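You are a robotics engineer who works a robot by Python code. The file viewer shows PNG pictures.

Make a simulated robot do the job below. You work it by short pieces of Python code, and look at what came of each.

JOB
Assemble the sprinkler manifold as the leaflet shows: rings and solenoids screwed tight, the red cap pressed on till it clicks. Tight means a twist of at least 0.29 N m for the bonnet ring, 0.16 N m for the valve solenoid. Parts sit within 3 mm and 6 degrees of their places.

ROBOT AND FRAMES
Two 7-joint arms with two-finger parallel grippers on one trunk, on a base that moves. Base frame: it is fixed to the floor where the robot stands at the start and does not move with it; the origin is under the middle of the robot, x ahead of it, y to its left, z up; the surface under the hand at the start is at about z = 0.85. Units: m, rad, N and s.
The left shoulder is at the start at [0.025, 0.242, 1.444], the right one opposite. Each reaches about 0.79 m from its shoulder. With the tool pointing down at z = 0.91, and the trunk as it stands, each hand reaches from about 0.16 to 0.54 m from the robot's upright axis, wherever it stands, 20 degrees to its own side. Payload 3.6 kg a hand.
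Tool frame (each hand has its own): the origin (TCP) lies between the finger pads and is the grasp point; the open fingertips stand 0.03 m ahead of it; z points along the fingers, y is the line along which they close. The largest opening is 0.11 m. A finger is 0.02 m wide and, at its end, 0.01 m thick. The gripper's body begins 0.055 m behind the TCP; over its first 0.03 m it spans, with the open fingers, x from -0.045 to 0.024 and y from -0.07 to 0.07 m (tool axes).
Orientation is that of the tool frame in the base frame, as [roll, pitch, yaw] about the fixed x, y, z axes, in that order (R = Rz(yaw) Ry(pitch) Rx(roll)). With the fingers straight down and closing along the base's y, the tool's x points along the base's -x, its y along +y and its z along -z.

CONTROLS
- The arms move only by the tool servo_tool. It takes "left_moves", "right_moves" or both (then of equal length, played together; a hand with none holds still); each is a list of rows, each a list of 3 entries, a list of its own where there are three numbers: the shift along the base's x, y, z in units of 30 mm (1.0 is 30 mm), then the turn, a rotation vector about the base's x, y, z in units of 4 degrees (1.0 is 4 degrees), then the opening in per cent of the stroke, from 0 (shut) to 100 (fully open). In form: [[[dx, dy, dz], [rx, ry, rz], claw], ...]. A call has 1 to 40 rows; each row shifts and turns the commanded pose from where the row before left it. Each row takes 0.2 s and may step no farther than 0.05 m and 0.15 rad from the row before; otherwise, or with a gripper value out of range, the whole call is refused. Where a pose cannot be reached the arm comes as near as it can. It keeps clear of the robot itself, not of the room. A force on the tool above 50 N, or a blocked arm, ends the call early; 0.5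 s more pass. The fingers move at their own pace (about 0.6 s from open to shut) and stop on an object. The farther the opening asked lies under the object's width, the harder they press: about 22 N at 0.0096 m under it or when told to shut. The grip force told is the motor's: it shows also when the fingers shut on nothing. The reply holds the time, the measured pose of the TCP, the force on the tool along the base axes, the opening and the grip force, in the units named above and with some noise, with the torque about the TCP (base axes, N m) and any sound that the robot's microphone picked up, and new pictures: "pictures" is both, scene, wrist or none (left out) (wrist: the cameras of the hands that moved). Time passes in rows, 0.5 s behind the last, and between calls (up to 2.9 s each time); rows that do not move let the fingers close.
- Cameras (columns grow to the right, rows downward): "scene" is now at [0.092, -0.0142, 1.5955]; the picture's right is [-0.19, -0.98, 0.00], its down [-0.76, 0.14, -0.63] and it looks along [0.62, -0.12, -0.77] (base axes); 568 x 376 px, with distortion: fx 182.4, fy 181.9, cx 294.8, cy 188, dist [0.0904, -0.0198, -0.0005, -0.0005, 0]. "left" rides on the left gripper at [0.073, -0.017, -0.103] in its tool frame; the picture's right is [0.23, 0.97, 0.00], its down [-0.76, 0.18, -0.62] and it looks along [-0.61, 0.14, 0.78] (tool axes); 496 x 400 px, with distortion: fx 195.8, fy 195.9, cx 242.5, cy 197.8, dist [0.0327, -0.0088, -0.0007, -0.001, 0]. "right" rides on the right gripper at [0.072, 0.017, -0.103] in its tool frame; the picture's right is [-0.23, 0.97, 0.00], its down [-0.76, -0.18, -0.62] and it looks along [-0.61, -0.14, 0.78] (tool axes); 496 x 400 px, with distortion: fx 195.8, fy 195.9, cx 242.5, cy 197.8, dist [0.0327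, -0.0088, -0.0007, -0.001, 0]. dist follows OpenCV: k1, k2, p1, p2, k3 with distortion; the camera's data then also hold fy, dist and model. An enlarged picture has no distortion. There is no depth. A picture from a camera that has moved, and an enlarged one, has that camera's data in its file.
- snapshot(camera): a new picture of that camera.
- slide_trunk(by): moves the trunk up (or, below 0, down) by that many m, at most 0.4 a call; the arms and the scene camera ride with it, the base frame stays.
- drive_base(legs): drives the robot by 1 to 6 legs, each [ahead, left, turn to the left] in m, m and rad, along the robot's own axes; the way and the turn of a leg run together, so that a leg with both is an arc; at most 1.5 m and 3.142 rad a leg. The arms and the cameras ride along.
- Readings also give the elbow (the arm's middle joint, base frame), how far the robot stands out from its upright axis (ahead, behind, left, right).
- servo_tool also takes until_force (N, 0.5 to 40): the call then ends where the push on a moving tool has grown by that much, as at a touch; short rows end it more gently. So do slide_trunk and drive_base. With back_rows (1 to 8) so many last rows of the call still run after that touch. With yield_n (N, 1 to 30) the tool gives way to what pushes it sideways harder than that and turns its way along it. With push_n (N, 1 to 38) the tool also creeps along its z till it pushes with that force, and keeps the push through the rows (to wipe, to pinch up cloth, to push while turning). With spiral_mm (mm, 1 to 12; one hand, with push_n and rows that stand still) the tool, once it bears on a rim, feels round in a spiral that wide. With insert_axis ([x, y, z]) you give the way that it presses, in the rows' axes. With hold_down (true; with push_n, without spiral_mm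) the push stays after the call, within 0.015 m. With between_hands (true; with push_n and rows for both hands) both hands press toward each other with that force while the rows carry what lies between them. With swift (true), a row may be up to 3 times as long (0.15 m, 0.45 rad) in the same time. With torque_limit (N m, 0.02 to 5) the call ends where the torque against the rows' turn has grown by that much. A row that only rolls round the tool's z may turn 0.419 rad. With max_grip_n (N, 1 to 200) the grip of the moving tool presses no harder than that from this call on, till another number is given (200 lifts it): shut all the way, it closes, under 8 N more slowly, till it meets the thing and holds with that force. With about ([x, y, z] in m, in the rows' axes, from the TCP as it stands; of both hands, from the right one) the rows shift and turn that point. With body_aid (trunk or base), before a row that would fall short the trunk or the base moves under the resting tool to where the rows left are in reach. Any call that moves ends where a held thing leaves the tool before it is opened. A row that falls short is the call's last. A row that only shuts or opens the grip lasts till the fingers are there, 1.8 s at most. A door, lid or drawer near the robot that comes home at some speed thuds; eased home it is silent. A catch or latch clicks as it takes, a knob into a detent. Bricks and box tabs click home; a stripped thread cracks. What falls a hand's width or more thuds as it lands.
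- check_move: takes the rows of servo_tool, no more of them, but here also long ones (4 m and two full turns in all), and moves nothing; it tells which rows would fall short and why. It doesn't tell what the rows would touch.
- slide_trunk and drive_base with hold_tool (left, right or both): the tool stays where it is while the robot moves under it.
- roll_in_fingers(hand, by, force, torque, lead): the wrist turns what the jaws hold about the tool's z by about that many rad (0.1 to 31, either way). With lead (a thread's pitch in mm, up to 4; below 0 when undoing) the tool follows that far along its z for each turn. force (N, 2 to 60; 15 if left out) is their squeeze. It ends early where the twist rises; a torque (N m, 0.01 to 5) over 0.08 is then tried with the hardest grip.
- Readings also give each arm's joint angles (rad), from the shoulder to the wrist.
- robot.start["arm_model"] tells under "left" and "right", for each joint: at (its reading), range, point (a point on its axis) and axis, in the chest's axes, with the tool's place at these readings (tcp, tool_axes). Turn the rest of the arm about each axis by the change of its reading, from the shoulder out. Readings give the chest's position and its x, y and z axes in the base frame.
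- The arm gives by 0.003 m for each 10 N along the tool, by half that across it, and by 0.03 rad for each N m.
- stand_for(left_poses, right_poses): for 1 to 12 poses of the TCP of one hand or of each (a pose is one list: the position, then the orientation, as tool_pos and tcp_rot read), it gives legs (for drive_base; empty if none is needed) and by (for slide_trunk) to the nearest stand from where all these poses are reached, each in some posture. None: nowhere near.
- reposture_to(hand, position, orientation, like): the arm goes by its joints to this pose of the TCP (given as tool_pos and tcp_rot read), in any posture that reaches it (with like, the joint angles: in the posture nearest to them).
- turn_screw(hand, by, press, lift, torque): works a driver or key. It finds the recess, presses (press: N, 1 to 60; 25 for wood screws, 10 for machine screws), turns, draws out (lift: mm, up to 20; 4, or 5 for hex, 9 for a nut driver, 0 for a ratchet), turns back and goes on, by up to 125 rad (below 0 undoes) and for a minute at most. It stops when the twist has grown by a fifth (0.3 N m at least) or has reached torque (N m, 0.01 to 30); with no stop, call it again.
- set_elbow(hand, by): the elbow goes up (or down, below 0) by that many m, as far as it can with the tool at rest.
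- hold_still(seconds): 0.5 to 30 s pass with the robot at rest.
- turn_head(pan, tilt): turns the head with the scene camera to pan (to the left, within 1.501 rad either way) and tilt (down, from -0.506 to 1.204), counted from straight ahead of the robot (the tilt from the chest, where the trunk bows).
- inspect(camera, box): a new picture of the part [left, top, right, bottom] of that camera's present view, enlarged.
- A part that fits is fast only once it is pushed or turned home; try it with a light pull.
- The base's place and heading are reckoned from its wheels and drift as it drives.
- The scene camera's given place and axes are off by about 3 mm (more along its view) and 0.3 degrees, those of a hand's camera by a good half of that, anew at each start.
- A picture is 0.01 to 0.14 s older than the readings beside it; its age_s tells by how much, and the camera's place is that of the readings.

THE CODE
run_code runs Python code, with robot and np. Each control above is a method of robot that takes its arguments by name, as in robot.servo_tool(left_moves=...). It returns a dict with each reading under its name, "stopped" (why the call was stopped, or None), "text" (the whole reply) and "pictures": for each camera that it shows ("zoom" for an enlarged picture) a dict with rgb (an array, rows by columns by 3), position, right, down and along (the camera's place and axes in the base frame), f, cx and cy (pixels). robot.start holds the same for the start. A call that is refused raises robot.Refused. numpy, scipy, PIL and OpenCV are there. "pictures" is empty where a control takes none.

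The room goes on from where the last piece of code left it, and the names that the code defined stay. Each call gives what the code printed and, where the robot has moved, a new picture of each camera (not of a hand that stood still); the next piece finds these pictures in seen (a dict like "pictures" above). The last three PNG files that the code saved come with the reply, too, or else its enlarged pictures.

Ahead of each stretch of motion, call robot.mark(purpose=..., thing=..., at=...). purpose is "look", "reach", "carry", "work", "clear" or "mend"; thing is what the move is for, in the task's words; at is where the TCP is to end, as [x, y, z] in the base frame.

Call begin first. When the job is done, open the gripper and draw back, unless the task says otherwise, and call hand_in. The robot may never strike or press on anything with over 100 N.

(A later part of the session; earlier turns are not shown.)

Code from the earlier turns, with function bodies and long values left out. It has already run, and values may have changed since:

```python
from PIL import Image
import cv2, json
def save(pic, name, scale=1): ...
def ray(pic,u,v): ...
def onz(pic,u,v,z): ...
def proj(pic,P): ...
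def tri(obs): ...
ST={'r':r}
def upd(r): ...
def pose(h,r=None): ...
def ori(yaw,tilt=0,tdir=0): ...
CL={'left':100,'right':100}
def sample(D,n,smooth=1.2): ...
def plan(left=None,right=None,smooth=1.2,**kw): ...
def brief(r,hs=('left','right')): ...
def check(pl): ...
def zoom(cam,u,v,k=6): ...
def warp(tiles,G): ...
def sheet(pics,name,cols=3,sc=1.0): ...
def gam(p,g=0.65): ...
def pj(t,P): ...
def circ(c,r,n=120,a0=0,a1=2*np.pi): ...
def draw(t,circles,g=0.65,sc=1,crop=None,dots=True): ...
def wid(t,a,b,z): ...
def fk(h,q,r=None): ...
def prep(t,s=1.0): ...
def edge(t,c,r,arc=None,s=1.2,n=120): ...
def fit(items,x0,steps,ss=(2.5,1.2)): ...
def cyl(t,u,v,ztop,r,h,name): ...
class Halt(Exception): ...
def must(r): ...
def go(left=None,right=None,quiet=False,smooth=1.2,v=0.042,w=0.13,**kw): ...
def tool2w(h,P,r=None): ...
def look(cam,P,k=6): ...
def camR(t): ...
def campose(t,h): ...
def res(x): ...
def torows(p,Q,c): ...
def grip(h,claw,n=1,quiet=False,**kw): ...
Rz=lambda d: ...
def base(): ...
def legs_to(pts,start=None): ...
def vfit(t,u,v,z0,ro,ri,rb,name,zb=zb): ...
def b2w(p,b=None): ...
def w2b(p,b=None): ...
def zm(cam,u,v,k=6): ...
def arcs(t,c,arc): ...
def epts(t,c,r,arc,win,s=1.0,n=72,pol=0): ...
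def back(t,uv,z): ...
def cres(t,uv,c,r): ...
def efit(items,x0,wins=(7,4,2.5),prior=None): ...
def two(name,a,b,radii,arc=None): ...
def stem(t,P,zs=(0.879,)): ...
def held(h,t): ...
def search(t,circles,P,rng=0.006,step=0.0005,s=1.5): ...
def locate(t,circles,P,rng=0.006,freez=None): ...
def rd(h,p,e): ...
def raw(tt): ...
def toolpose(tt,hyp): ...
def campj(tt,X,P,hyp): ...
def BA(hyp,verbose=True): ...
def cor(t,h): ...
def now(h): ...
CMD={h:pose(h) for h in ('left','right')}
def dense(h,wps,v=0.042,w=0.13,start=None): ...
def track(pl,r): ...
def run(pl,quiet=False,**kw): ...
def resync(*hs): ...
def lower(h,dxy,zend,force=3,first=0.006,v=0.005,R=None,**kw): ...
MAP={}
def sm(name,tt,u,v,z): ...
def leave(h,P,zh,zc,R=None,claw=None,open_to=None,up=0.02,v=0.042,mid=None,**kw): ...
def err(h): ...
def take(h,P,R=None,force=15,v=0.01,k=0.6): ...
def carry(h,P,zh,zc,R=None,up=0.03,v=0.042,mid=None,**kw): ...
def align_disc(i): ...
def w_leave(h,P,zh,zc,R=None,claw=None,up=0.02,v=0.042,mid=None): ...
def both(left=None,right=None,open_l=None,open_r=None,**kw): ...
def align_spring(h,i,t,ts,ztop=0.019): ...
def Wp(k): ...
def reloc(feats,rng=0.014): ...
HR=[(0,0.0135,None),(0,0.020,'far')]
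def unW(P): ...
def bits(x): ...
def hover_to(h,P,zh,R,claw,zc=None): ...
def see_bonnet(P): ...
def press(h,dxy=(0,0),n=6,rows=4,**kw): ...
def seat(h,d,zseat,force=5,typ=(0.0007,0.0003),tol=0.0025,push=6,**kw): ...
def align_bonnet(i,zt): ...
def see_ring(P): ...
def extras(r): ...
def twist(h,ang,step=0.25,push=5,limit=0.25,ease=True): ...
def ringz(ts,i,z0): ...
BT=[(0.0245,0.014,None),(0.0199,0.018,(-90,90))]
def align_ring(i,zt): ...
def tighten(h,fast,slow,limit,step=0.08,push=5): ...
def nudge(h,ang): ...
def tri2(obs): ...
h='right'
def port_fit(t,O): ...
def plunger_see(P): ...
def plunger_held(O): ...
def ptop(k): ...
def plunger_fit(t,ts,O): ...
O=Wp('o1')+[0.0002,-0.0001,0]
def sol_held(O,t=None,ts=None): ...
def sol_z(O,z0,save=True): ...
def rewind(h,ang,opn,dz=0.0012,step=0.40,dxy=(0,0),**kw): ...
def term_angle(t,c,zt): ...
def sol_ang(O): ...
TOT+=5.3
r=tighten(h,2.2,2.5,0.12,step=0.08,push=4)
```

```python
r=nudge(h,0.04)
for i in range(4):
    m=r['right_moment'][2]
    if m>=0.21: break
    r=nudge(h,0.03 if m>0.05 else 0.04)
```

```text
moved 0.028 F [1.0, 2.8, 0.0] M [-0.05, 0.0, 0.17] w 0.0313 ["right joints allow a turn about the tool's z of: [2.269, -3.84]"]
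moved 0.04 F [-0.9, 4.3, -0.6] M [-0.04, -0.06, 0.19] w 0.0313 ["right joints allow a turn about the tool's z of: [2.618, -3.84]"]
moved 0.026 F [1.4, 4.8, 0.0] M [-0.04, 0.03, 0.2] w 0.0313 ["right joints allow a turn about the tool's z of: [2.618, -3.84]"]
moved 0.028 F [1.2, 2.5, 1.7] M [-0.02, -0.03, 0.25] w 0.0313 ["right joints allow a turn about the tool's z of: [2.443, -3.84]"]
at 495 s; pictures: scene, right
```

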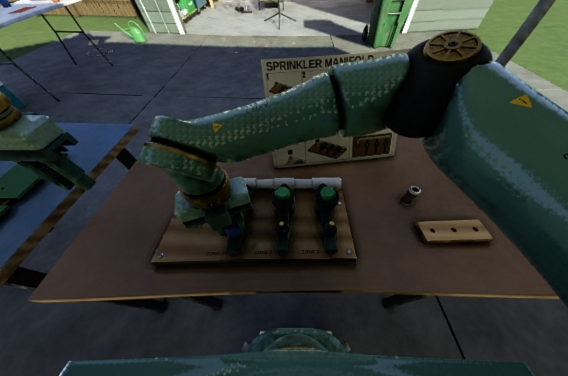

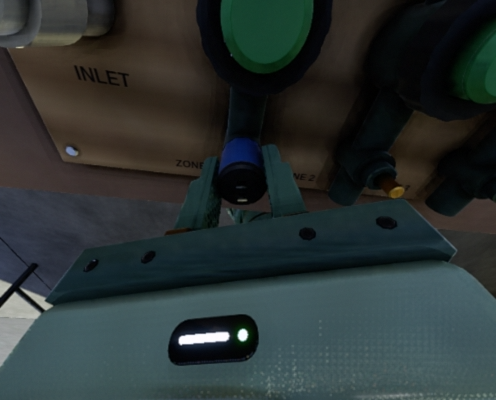

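```python
resync('right'); p,R0=CMD[h]; P=Wp('so1')
robot.mark(purpose='clear',thing='valve solenoid',at=[0.89,-0.22,1.02])
CL[h]=45
wps=[([p[0],p[1],p[2]+0.03],R0,45,0.018),([p[0]-0.006,p[1]+0.015,1.012],R0,50,0.03),([0.89,-0.22,1.02],ori(170),55,0.042)]
pl=plan(right=wps); pl['right_moves'].insert(0,[[0,0,0],[0,0,0],45])
tx=robot.check_move(**pl)['text']; print(tx); assert 'short' not in tx
must(run(pl,max_grip_n=200))
robot.mark(purpose='reach',thing='valve solenoid',at=[P[0],P[1],0.89])
r=must(robot.drive_base(legs=legs_to([(1.305,-0.09,230)]),hold_tool='right')); resync(); brief(r)
reloc([('v1',BT),('v2',BT),('h',HR)])
```

```text
every row is in reach
right [ 0.8917 -0.2193  1.0221] yaw 169.3 z [-0.001  0.002 -1.   ] F [-0.9, -0.2, 0.2] M [0.03, 0.01, 0.02] w 0.0601 gf 0.1 
   q [2.121, 0.646, -1.829, 1.965, -1.836, 1.724, 0.977] elb [0.9925, 0.0489, 1.2411]
t 498.0 base [1.346, -0.3356, -3.087] chest [1.2818, -0.3402, 1.1572] out [0.542, 0.294, 0.611, 0.474] ["right joints allow a turn about the tool's z of: [2.094, -4.014]", 'stops so far: 1']
   err [1.3 0.5 1.6]
left [ 1.3609 -0.6585  1.0408] yaw 50.9 z [ 0.003  0.006 -1.   ] F [0.7, 0.4, -0.7] M [0.01, -0.01, 0.02] w 0.0222 gf 0.1 
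   q [1.95, 1.422, -1.534, 2.025, 2.494, -2.218, 1.414] elb [1.6262, -0.5577, 1.1703]
right [ 0.8916 -0.2177  1.0223] yaw 169.7 z [-0.    -0.002 -1.   ] F [-1.5, 0.2, 0.5] M [0.01, 0.0, -0.01] w 0.0601 gf 0.1 
   q [2.155, 1.061, -1.798, 2.349, -1.925, 1.85, 1.733] elb [0.7599, 0.0428, 1.2183]
t 505.1 base [1.2987, -0.0878, -2.267] chest [1.2633, -0.1373, 1.1572] out [0.454, 0.272, 0.611, 0.565] ['stops so far: 1']
v1 [ 0.9235 -0.5008  0.926 ] 0.47 [69, 69] [0.2 1.5 0. ]
v2 [ 0.916 -0.391  0.926] 0.31 [69, 68] [-0.3  1.4  0. ]
h [ 0.9305 -0.6158  0.949 ] 0.24 [72, 72] [-0.3  1.2  0. ]
TF 0.7548385046645573 [ 5.147  -7.2038] res [-0.3 -0.1  0.2 -0.1  0.1  0.2]
at 505 s; pictures: scene, right, left, c.png
```

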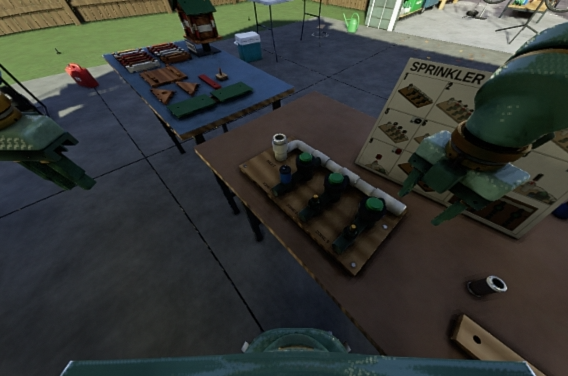

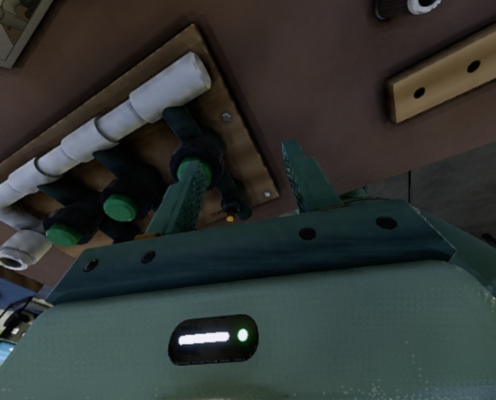

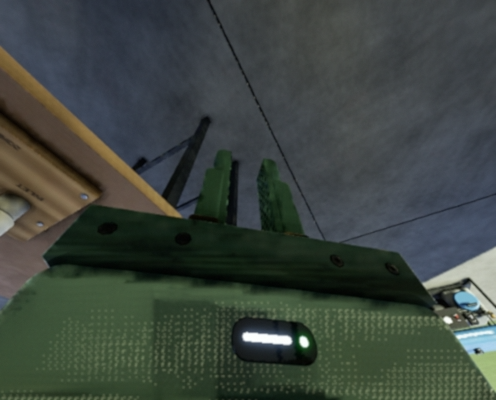

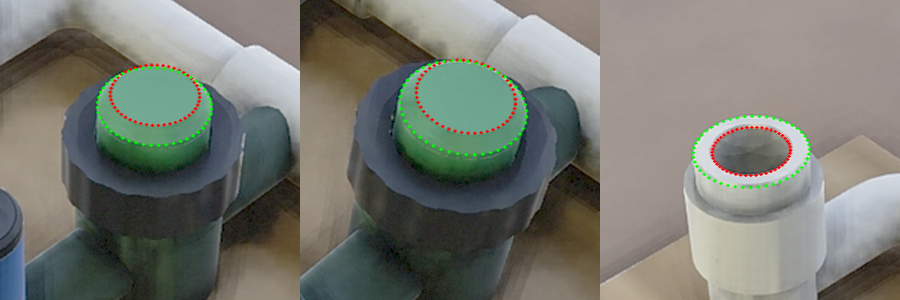

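```python
robot.mark(purpose='look',thing='valve solenoid',at=list(pose('right')[0]))
r=must(robot.turn_head(pan=-0.45,tilt=0.75))
s=r['pictures']['scene']
zs=[look('scene',Wp('so1')+[0,0,0.02],k=4),look('scene',Wp('so2')),look('scene',Wp('red'))]
sheet([cv2.resize(gam(s,0.7),None,fx=1,fy=1)]+[gam(z,0.6) for z in zs],'a.png',cols=2,sc=1.5)
for q in ([0.665,-0.02,0.85],[0.508,-0.049,1.12],[0.74,-0.42,0.85],[0.583,-0.449,1.12]): print(q,pj(s,Wp(q)))
```

```text
[0.665, -0.02, 0.85] [[405.7158 211.0373]]
[0.508, -0.049, 1.12] [[436.674  105.5865]]
[0.74, -0.42, 0.85] [[284.1032 191.0198]]
[0.583, -0.449, 1.12] [[294.0026  97.7636]]
at 506 s; pictures: scene, a.png
```

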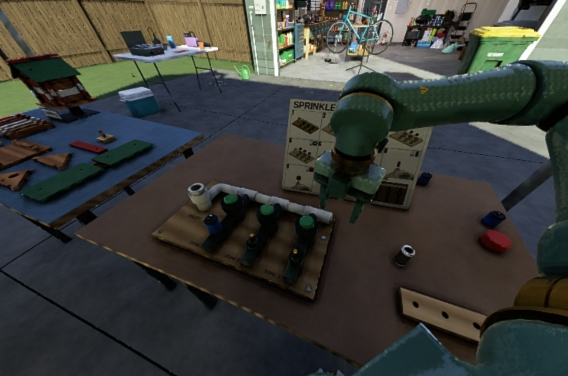

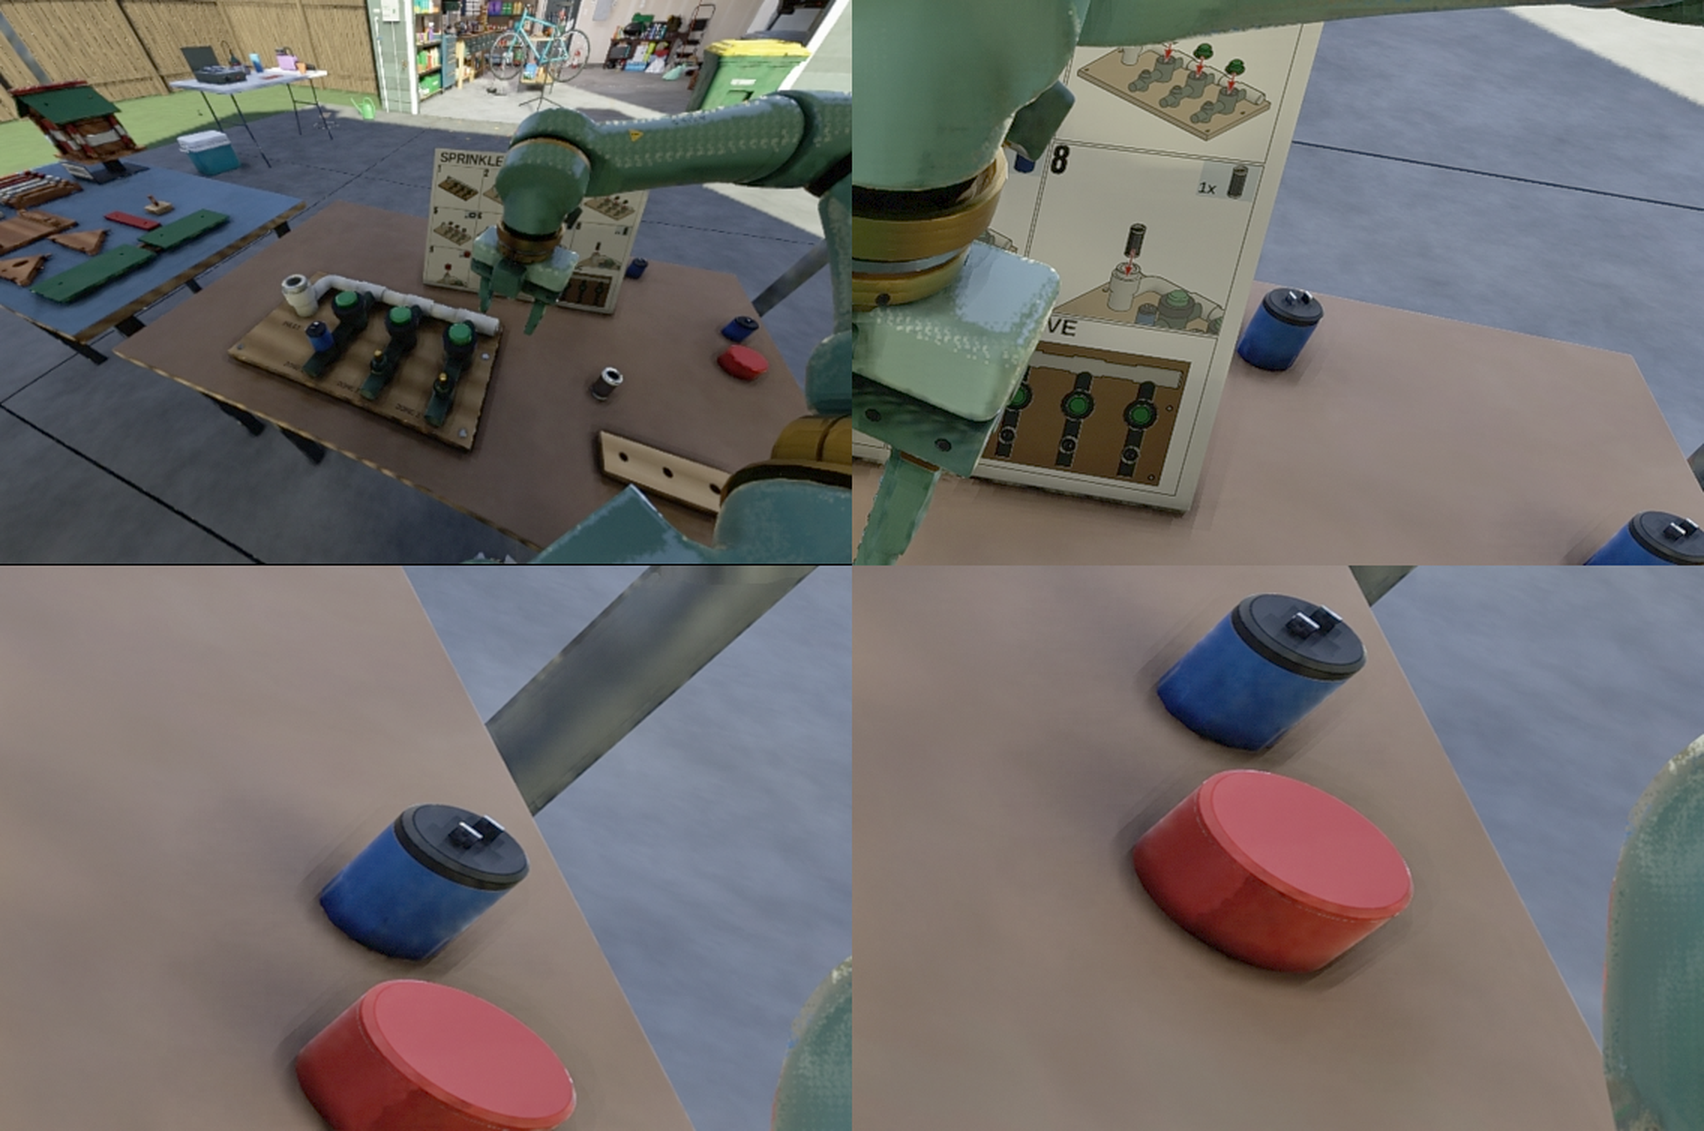

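```python
z0=zs[0]
BR=onz(z0,223.3,341.3,0.849); zl=zm('scene',288,185); 
print(BR); BL=onz(s,282,189.5,0.849); print(BL)
e=(BL-BR); e/=np.linalg.norm(e)
def onpl(pic,u,v,P0,n):
    o,d=ray(pic,u,v); return o+d*((P0-o)@n)/(d@n)
E1=onpl(z0,314,14.7,BR,e); TL=onpl(s,291,98.5,BL,e); print('edge',E1,'TL',TL,'TR',TL-BL+BR, np.linalg.norm(BL-BR),np.linalg.norm(TL-BL))
ims=[]
for k,t in (('so1',look('scene',Wp('so1'))),('so2',zs[1])):
    P=Wp(k); P[2]=0.8845; C=[(0,0.016,'near'),(-0.036,0.0158,'near'),(0.0035,0.015,'far')]
    c,m,n=locate(t,C,P,0.01); print(k,P,c,m,n); MAP[k]=unW([c[0],c[1],0.888]); ims.append(draw(t,[(c+[0,0,q[0]],q[1]) for q in C],0.5,sc=2,crop=(c,200)))
P=Wp('red'); t=zs[2]; x,m,n=efit(lambda x:[(t,x[:3],x[3],'far'),(t,[x[0],x[1],0.8485],x[4],'near')],[*search(t,[(0,0.024,'far'),(-0.03,0.025,'near')],P,0.008),0.024,0.025],wins=(6,4,2)); print('red',P,x,m)
ims.append(draw(t,[(x[:3],x[3]),([x[0],x[1],0.8485],x[4])],0.5,sc=2,crop=(x[:3],200))); sheet(ims,'a.png',cols=3)
P=Wp('so1'); print(P)
for yaw in (100,110,120):
    pl=plan(right=[([0.80,0.03,1.02],ori(150),58),([0.66,0.09,1.01],ori(125),58),([0.53,0.05,0.99],ori(yaw),58),([P[0],P[1],0.94],ori(yaw),58),([P[0],P[1],0.888],ori(yaw),58)])
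    print(yaw,len(pl['right_moves']),robot.check_move(**pl)['text'])
```

```text
[ 0.6628 -0.029   0.849 ]
[ 0.7407 -0.4408  0.849 ]
edge [ 0.5384 -0.0526  1.07  ] TL [ 0.5954 -0.4683  1.1186] TR [ 0.5174 -0.0565  1.1186] 0.4190707063210197 0.3075063858623087
so1 [0.4995 0.0099 0.8845] [0.5015 0.0128 0.8845] 0.5 [72, 69, 69]
so2 [0.6233 0.1687 0.8845] [0.6244 0.1716 0.8845] 0.54 [72, 72, 48]
red [0.7025 0.1612 0.879 ] [0.7057 0.1592 0.8798 0.024  0.0244] 0.24114622683896886
[0.5015 0.0128 0.888 ]
100 18 every row is in reach
110 18 every row is in reach
120 18 every row is in reach
at 506 s; pictures: scene, a.png
```

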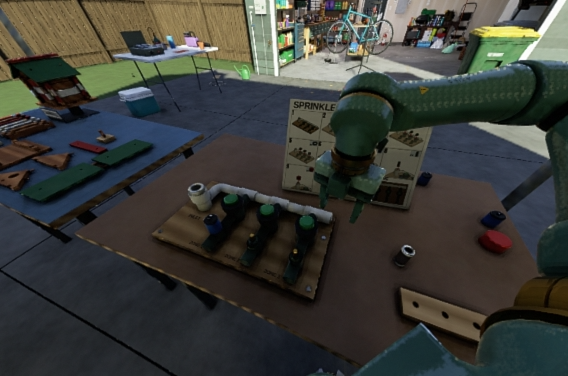

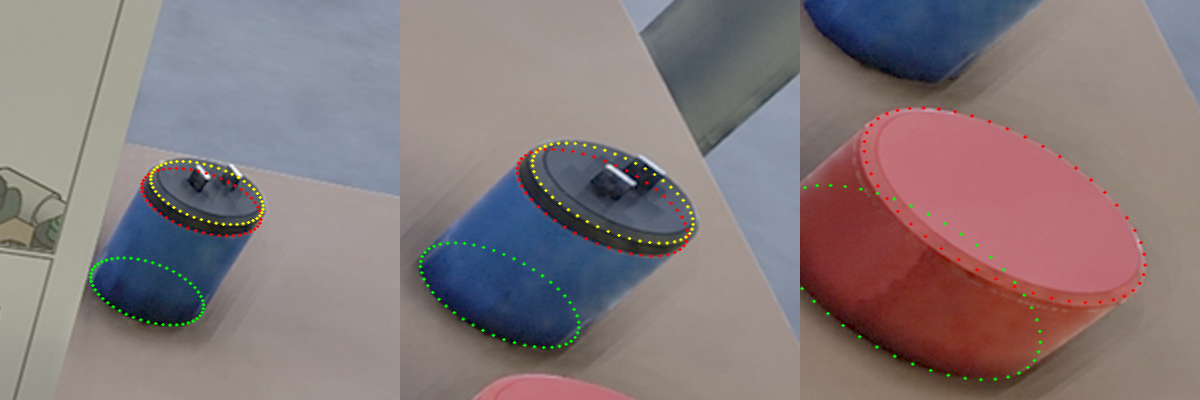

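```python
MAP['red']=unW([0.7057,0.1592,0.8798]); P=Wp('so1'); Rs=ori(110)
robot.mark(purpose='reach',thing='valve solenoid',at=[P[0],P[1],0.89])
go(right=[([0.80,0.0,1.02],ori(150),56,0.042),([0.66,0.08,1.01],ori(125),56,0.042),([0.54,0.06,0.98],Rs,56,0.035),([P[0]+0.002,P[1]+0.02,0.953],Rs,56,0.02),([P[0],P[1]+0.012,0.942],Rs,56,0.01)])
t=look('right',P+[0,0,-0.01],k=5); ts=look('scene',[0.517,-0.03,1.09],k=5); ts2=look('scene',[0.517,-0.0,0.93],k=5)
sheet([gam(t,0.55),gam(ts,0.6),gam(ts2,0.6)],'a.png',cols=3,sc=1.1)
```

```text
right [0.5023 0.0267 0.9417] yaw 109.8 z [-0.003  0.002 -1.   ] F [0.4, 0.6, 0.9] M [-0.01, 0.02, 0.01] w 0.0613 gf 0.0 
   q [1.85, 1.358, -1.813, 0.929, -2.019, 1.772, 1.117] elb [0.7761, 0.1213, 1.1583]
t 510.5 base [1.2987, -0.0879, -2.267] chest [1.2633, -0.1363, 1.1594] out [0.485, 0.272, 0.611, 0.768] ["right joints allow a turn about the tool's z of: [1.92, -4.014]", 'stops so far: 1']
   err [ 0.6  1.4 -0.2]
at 511 s; pictures: scene, right, a.png
```

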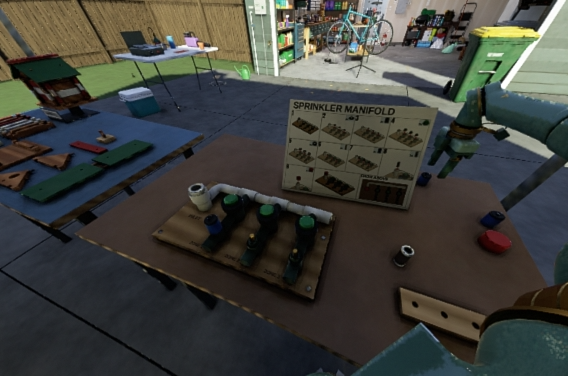

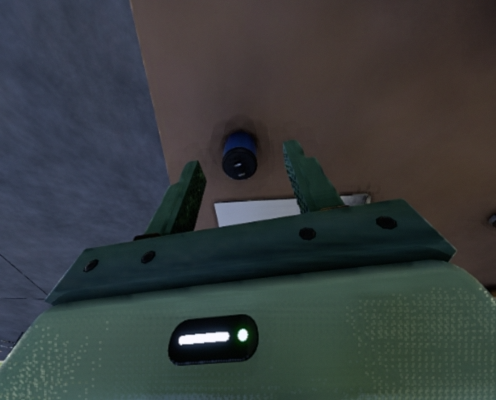

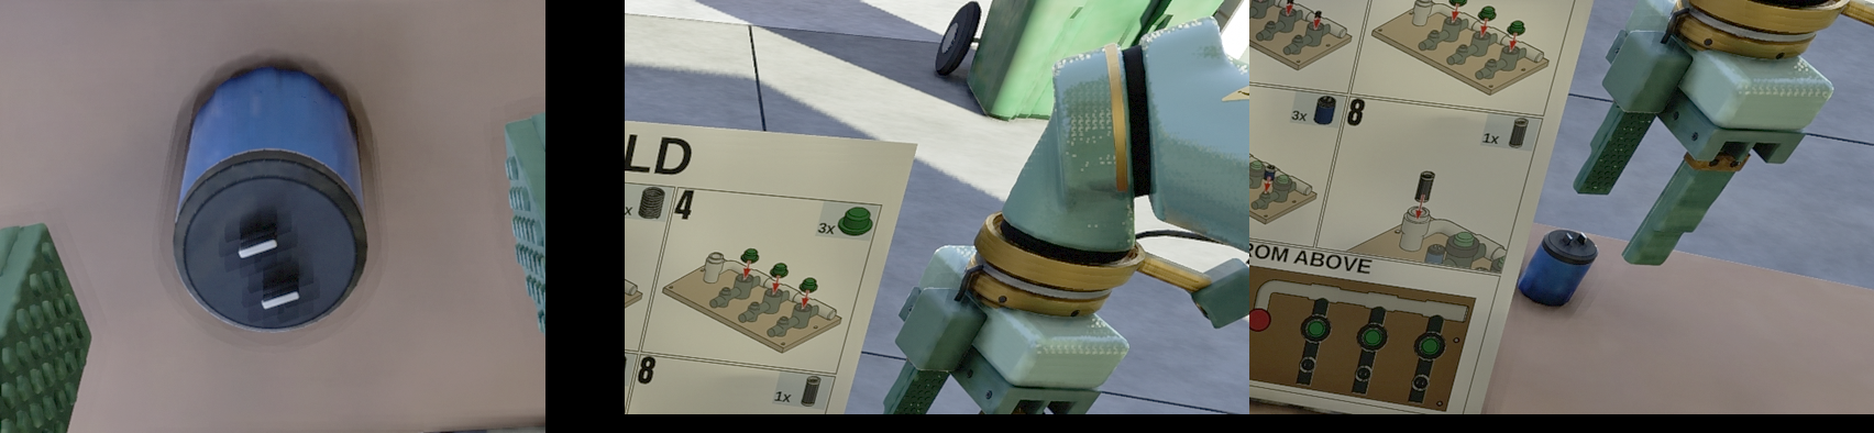

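```python
SC=[(0,0.016,(-60,60)),(-0.036,0.0158,(-70,70)),(0.004,0.015,'far')]
def sol_see(P):
    t=look('right',P+[0,0,-0.01],k=5); Q=np.array([P[0],P[1],0.8843])
    c,m,n=locate(t,SC,Q,0.005); print(P,c,m,n,'tcp',pose('right')[0]); return t,c
t,c=sol_see(P)
tz=zm('right',290,205,k=2.5); print(onz(seen['right'],216,203,0.852),onz(seen['right'],365,196,0.852))
sheet([draw(t,[(c+[0,0,q[0]],q[1]) for q in SC],0.55),gam(tz,0.7)],'a.png',cols=2,sc=1.5)
```

```text
[0.5015 0.0128 0.888 ] [0.5016 0.0112 0.8843] 0.24 [72, 72, 71] tcp [0.5023 0.0267 0.9417]
[ 0.4787 -0.0663  0.852 ] [ 0.6619 -0.0333  0.852 ]
at 511 s; pictures: a.png
```

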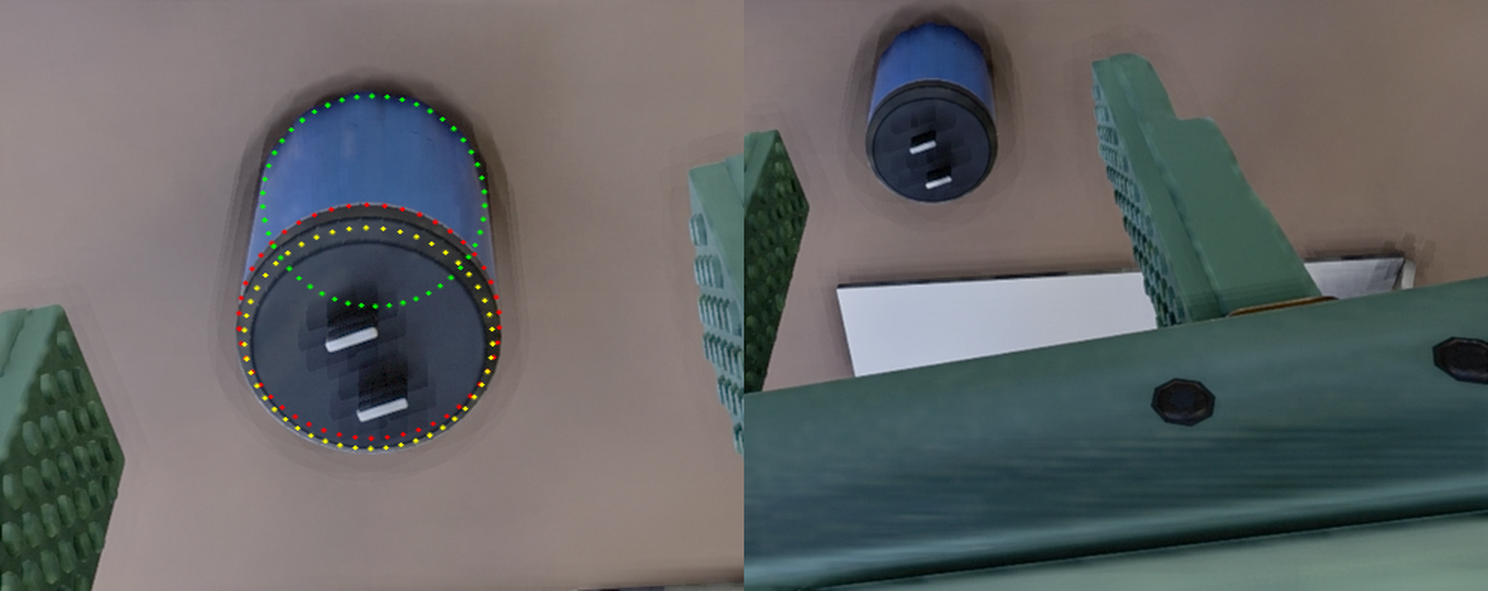

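```python
S=np.array([0.5016,0.0114,0.889])
p0=CMD[h][0]; Pg=S-0.4*err(h)
pl=plan(right=[([Pg[0],Pg[1]+0.002,0.928],Rs,None,0.012),(Pg,Rs,None,0.012)]); pl['right_moves']+=[[[0,0,0],[0,0,0],CL[h]],[[0,0,0],[0,0,0],0]]
must(run(pl,max_grip_n=14))
assert 0.027<ST['r']['right_grip_width']<0.035
p,R=pose(h); SB=0.8485-p[2]; print('bottom below TCP',SB,'off',(S-p)*1000)
O=Wp('o2')+[0.0002,0,0]
robot.mark(purpose='carry',thing='valve solenoid',at=[O[0],O[1],0.956])
p0,R0=CMD[h]; Re=ori(340)
go(right=[([p0[0],p0[1]+0.003,p0[2]+0.025],R0,None,0.02),([0.53,0.055,0.975],R0,None,0.035),([0.65,0.075,1.01],ori(155),None,0.042),([0.80,-0.06,1.015],ori(225),None,0.042),([0.91,-0.25,1.015],ori(290),None,0.042),([O[0]-0.01,O[1]+0.018,1.012],ori(332),None,0.042),([O[0],O[1],1.004],Re,None,0.018),([O[0],O[1],0.944-SB],Re,None,0.008)],w=0.14)
out=sol_held(O)
```

```text
right [0.5008 0.01   0.8883] yaw 109.9 z [-0.001  0.001 -1.   ] F [-0.2, 0.4, 0.9] M [0.0, -0.01, 0.0] w 0.0314 gf 13.2 
   q [1.67, 1.292, -1.787, 0.867, -1.871, 1.595, 1.187] elb [0.7688, 0.1014, 1.1405]
t 513.8 base [1.2987, -0.0879, -2.267] chest [1.2633, -0.1363, 1.1594] out [0.498, 0.272, 0.611, 0.76] ["right joints allow a turn about the tool's z of: [1.745, -4.189]", 'stops so far: 1']
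   err [-0.4 -0.6 -0.6]
bottom below TCP -0.03979999999999995 off [0.8 1.4 0.7]
right [ 0.9941 -0.3873  0.9843] yaw -20.0 z [ 0.003  0.    -1.   ] F [-0.2, -0.2, -1.3] M [0.03, -0.03, 0.03] w 0.0314 gf 12.8 
   q [1.902, 0.386, -1.681, 1.897, -1.998, 1.778, -0.969] elb [0.8052, -0.1655, 1.2011]
t 521.5 base [1.2987, -0.0879, -2.267] chest [1.2635, -0.1358, 1.1581] out [0.49, 0.272, 0.611, 0.39] ["right joints allow a turn about the tool's z of: [4.363, -2.094]", 'stops so far: 1']
   err [-0.1 -0.6  0.4]
port hand [ 0.9946 -0.3865  0.921 ] 0.12 [68] map [ 0.9942 -0.3865  0.921 ]
port scene [ 0.9941 -0.3873  0.921 ] 0.27 [71]
held top hand [ 0.993  -0.3866  0.9804] 0.23653827570592745 [71, 39] [-1.1  0.7 -3.9]
held bottom hand [ 0.9937 -0.3868] 0.8719454975928507 [72] [-0.4  0.5]
held scene [ 0.993 -0.388] 0.459376452571721 [53, 68] [-1.1 -0.7]
d hand top [1.6 0.2] hand bottom [0.9 0.3] scene [1.  0.7] map-tcp [0.1 0.8]
at 522 s; pictures: scene, right, a.png
```

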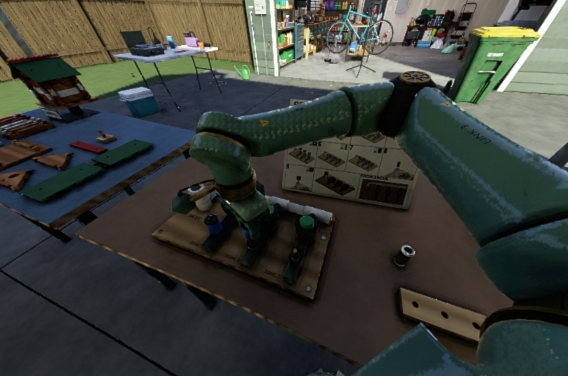

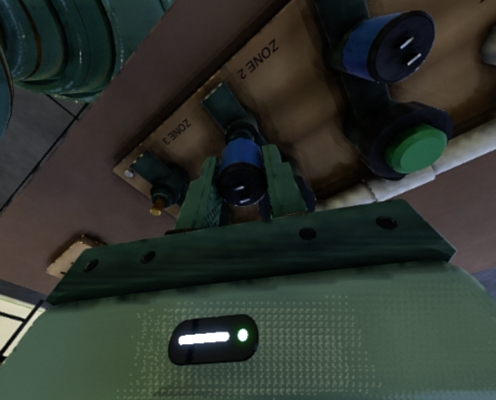

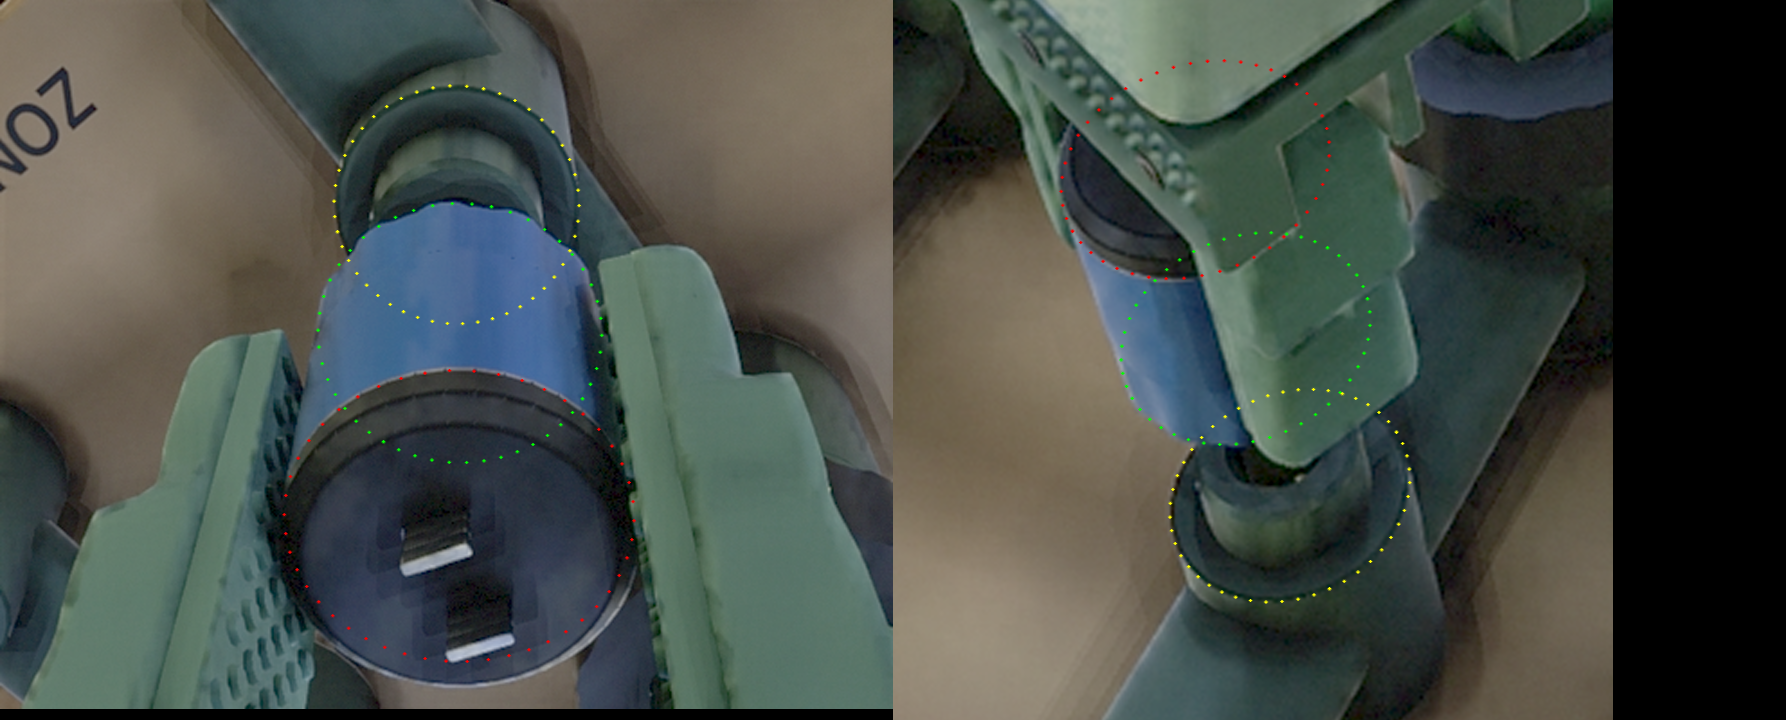

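```python
d=np.array([0.001,0.0004]); goal=pose(h)[0][:2]+d
r=lower(h,d+0.5*err(h)[:2],0.906-SB,force=6,first=0.004,v=0.005)
p=pose(h)[0]; print('left over',np.round((goal-p[:2])*1000,1),'bottom z',p[2]+SB)
if p[2]+SB<0.9175:
    robot.mark(purpose='work',thing='valve solenoid',at=[O[0],O[1],0.949])
    r=twist(h,3.8,step=0.28,push=5,limit=0.12); TOT=3.8
    sol_z(O,0.914)
```

```text
touch [ 0.9939 -0.3874  0.9558] moved [ -0.2  -0.1 -28.5] err [-1.2 -0.8 -0. ] F [-2.4, 0.8, -1.9] M [-0.02, 0.07, -0.04] w 0.0314
left over [1.2 0.5] bottom z 0.916
turned 3.8 yaw 122.4 [ 0.9939 -0.3876  0.9547] dz -1.1 z [-0.004  0.003 -1.   ] F [-4.0, 2.7, 4.1] M [0.02, 0.06, 0.03] w 0.0314 j7 2.503 t 527.2 ["right joints allow a turn about the tool's z of: [0.524, -5.934]"]
blue top z [0.9532] rel TCP -1.5 -> bottom 0.9176056965173048 0.24019832331346233
at 527 s; pictures: scene, right, a.png
```

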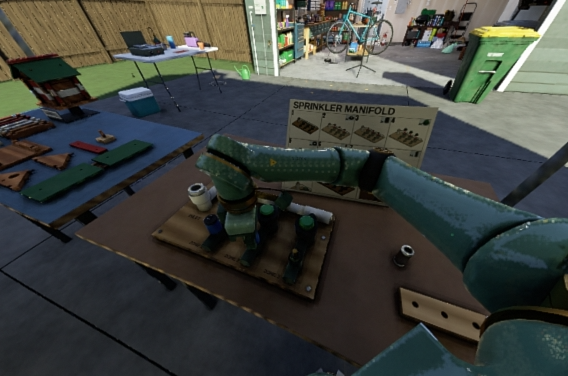

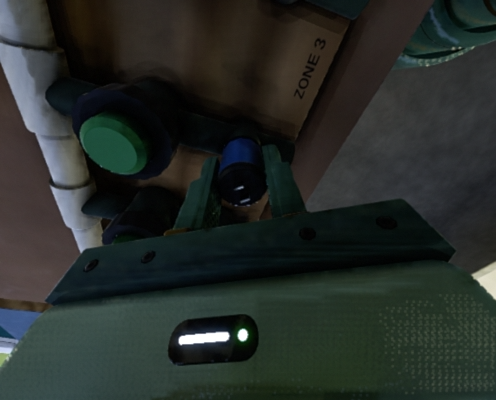

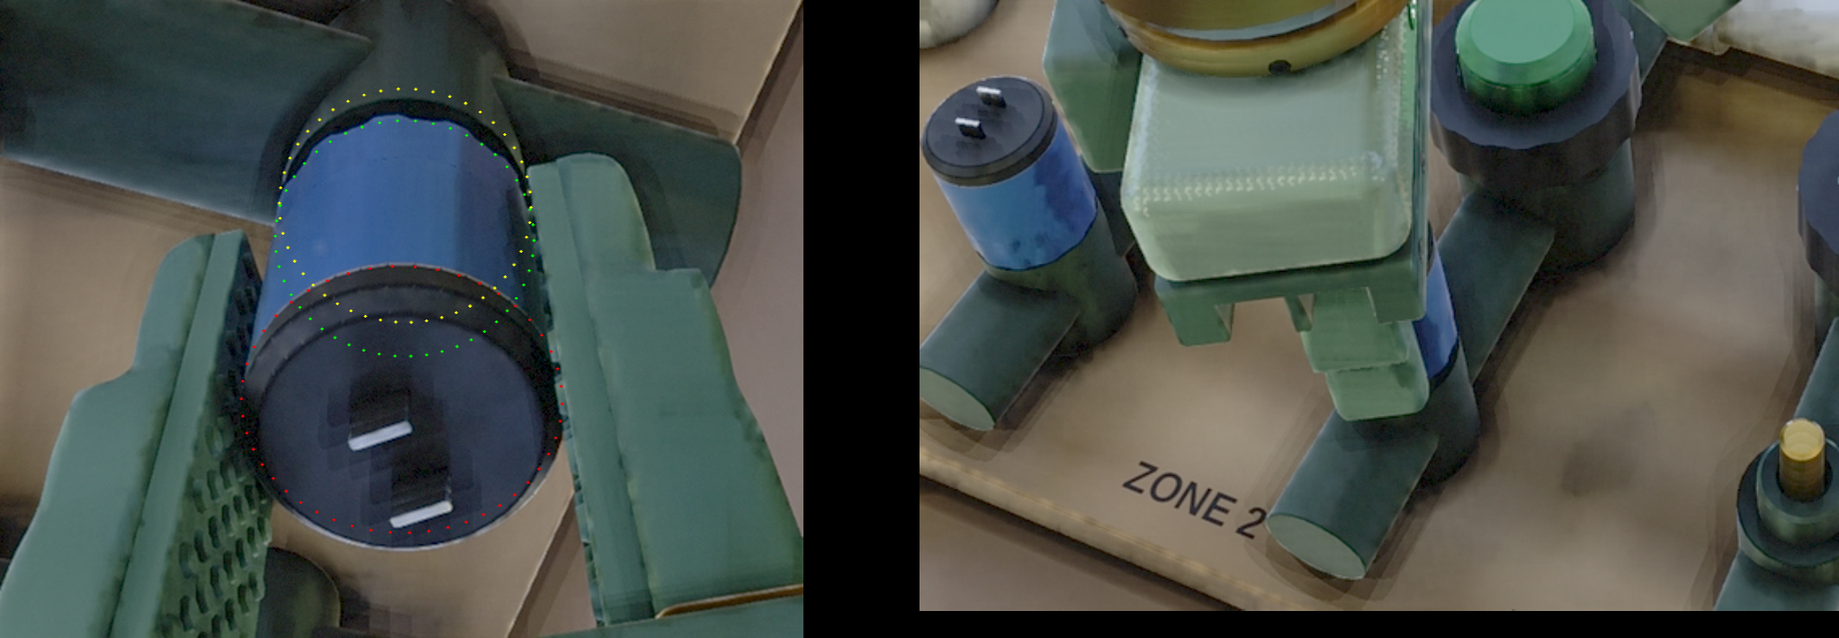

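```python
for i in range(2):
    rewind(h,5.3,38,dz=0.0025)
    r=twist(h,5.3,step=0.28,push=4,limit=0.1); 
    if r['stopped']: break
    TOT+=5.3
print(TOT); sol_z(O,0.911)
```

```text
regrip [ 0.9945 -0.3872  0.9543] F [-5.0, 2.8, 2.2] M [0.0, 0.07, 0.03] w 0.0317 gf 12.4 j7 -2.354 elb [0.8174, -0.1731, 1.2272] t 531.5
turned 5.3 yaw 122.3 [ 0.9953 -0.3868  0.9532] dz -1.1 z [-0.003 -0.002 -1.   ] F [-3.9, 3.0, 4.1] M [0.0, 0.01, 0.02] w 0.0317 j7 2.625 t 536.0 ["right joints allow a turn about the tool's z of: [0.524, -5.934]"]
 regrip [ 0.9928 -0.3874  0.9521] F [-6.9, 4.6, -0.7] M [-0.01, 0.02, 0.03] w 0.0319 gf 12.8 j7 -2.356 elb [0.8207, -0.1729, 1.2349] t 540.3
turned 5.3 yaw 122.4 [ 0.9943 -0.3867  0.9529] dz 0.8 z [-0.003  0.002 -1.   ] F [-7.3, 5.3, 1.7] M [0.19, 0.13, -0.01] w 0.0313 j7 2.679 t 544.8 ["right joints allow a turn about the tool's z of: [0.524, -5.934]"]
14.399999999999999
blue top z [0.9499] rel TCP -3.0 -> bottom 0.9142925306812346 0.24731817659449665
at 545 s; pictures: scene, a.png
```

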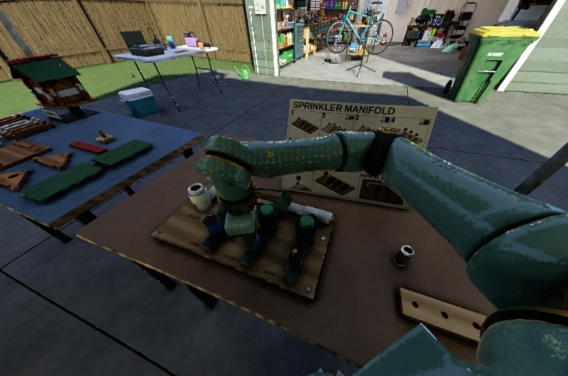

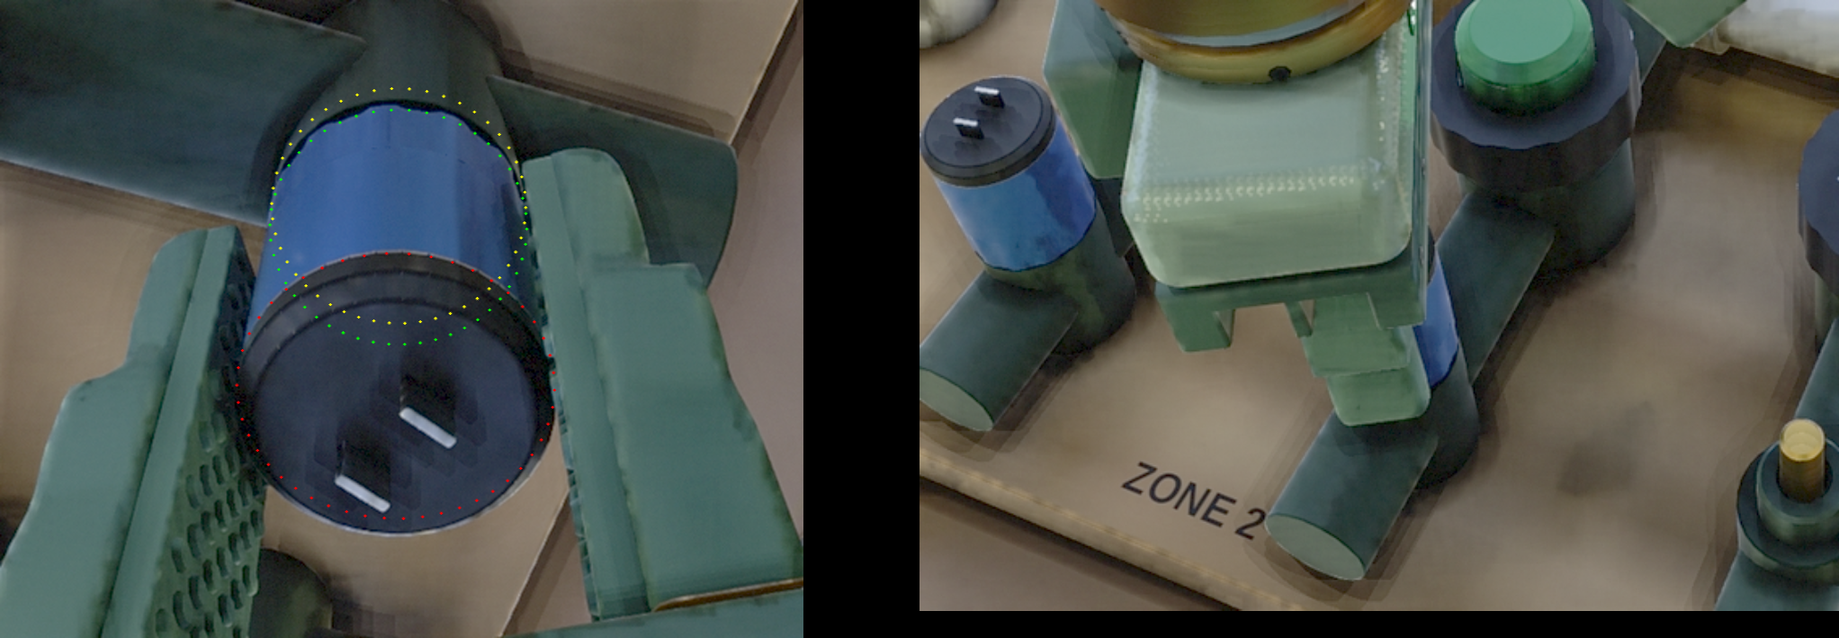

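```python
rewind(h,5.3,38,dz=0.001,dxy=(-0.0014,0.0011))
r=tighten(h,3.3,1.9,0.17,step=0.08,push=4)
print(r['stopped']); sol_z(O,0.910)
```

```text
regrip [ 0.994  -0.3874  0.9529] F [-2.6, 2.8, 2.1] M [-0.03, 0.08, 0.0] w 0.0319 gf 13.4 j7 -2.347 elb [0.8206, -0.1755, 1.2363] t 549.1
turned 4.32 yaw 178.9 [ 0.9958 -0.3866  0.951 ] F [0.3, 1.3, 0.7] M [-0.04, -0.02, -0.08] w 0.0318 j7 1.813 t 554.9 ["right joints allow a turn about the tool's z of: [1.571, -4.887]", 'stopped in row 26 (right hand): the torque grew by the amount asked; the commanded pose is now the measured one']
stopped in row 26 (right hand): the torque grew by the amount asked; the commanded pose is now the measured one
blue top z [0.9461] rel TCP -4.9 -> bottom 0.9104596556095722 0.47829717914489545
at 555 s; pictures: scene, right, a.png
```

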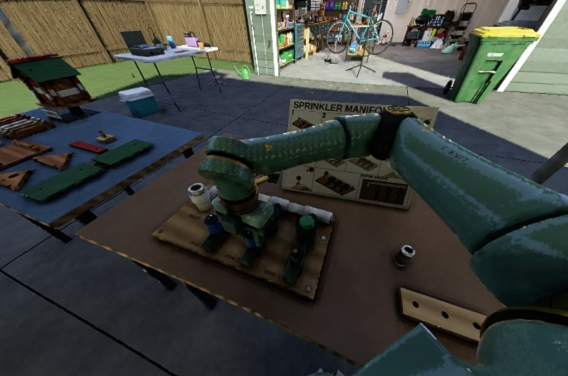

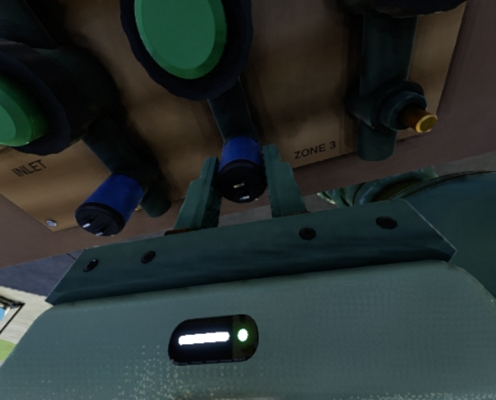

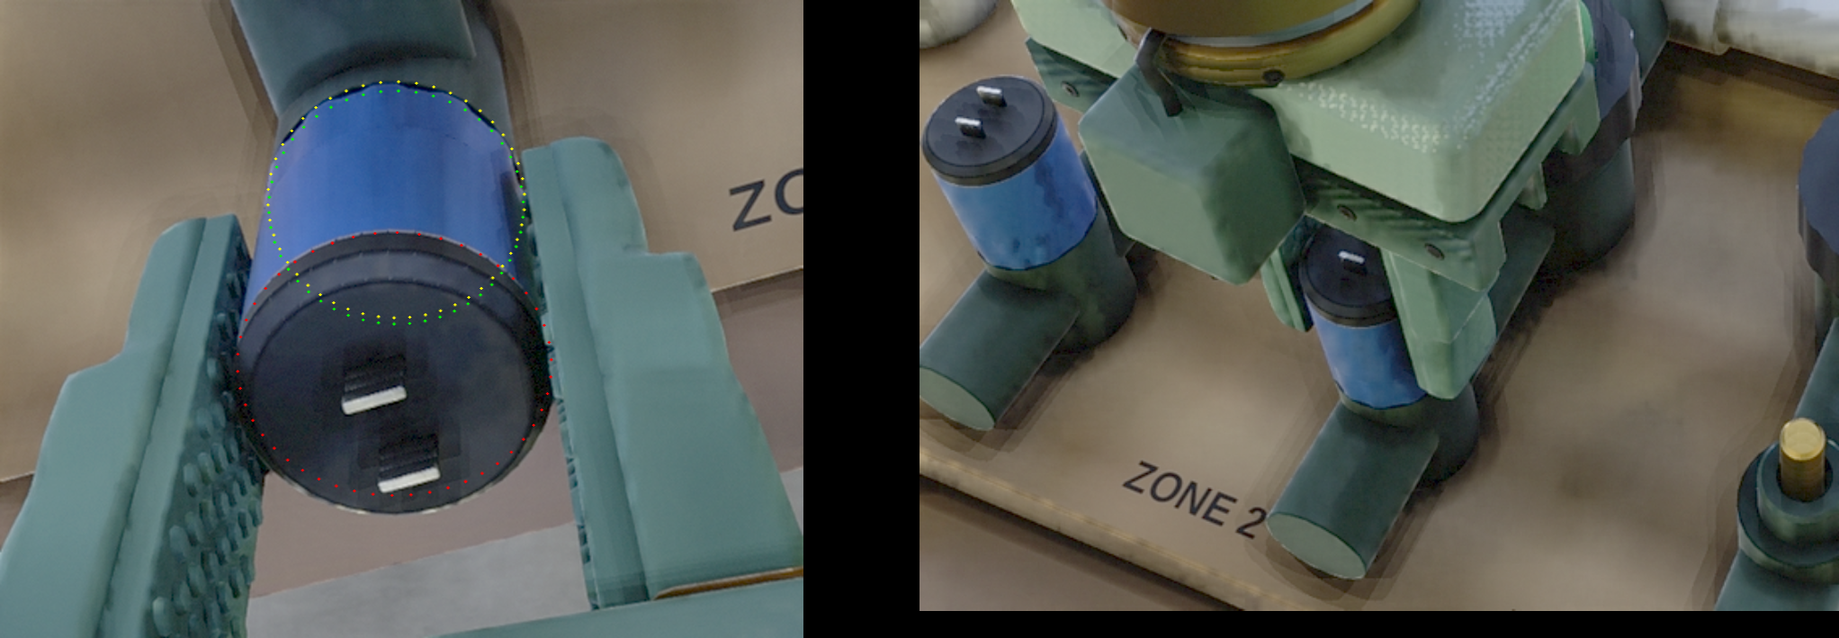

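```python
r=nudge(h,0.04)
for i in range(4):
    m=r['right_moment'][2]
    if m>=0.22: break
    r=nudge(h,0.04)
```

```text
moved 0.027 F [1.6, -0.5, 1.2] M [-0.02, -0.01, 0.19] w 0.0319 ["right joints allow a turn about the tool's z of: [1.571, -4.887]"]
moved 0.049 F [0.0, -0.5, 1.9] M [0.02, 0.07, 0.14] w 0.0315 ["right joints allow a turn about the tool's z of: [1.571, -5.061]"]
moved 0.041 F [0.1, -0.3, 1.9] M [0.01, 0.02, 0.12] w 0.0312 ["right joints allow a turn about the tool's z of: [1.396, -5.061]"]
moved 0.035 F [0.1, -2.1, -0.3] M [-0.05, 0.03, 0.18] w 0.0313 ["right joints allow a turn about the tool's z of: [1.396, -5.061]"]
moved 0.04 F [-2.6, -0.5, -0.6] M [-0.01, 0.02, 0.18] w 0.031 ["right joints allow a turn about the tool's z of: [1.396, -5.061]"]
at 558 s; pictures: scene, right
```

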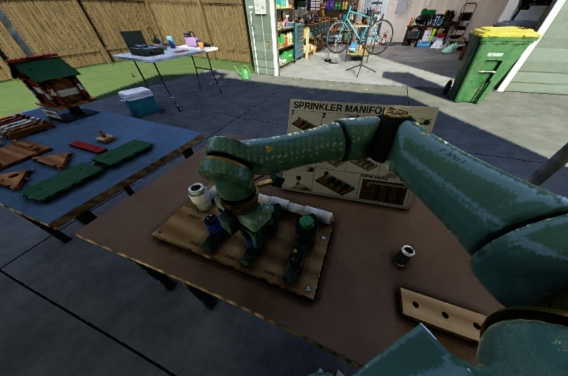

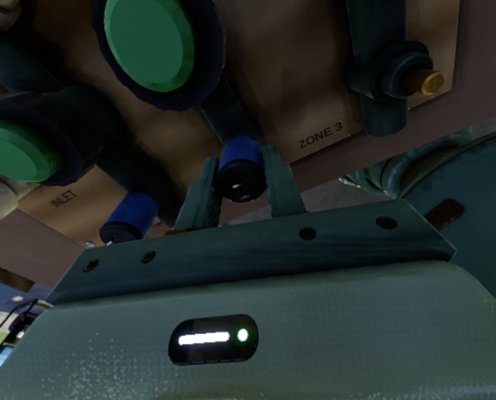

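```python
Image.open('a.png').save('b.png'); sol_z(O,0.910)
```

```text
blue top z [0.9451] rel TCP -5.8 -> bottom 0.909501989181543 0.7187645471606525
at 558 s; pictures: b.png, a.png
```

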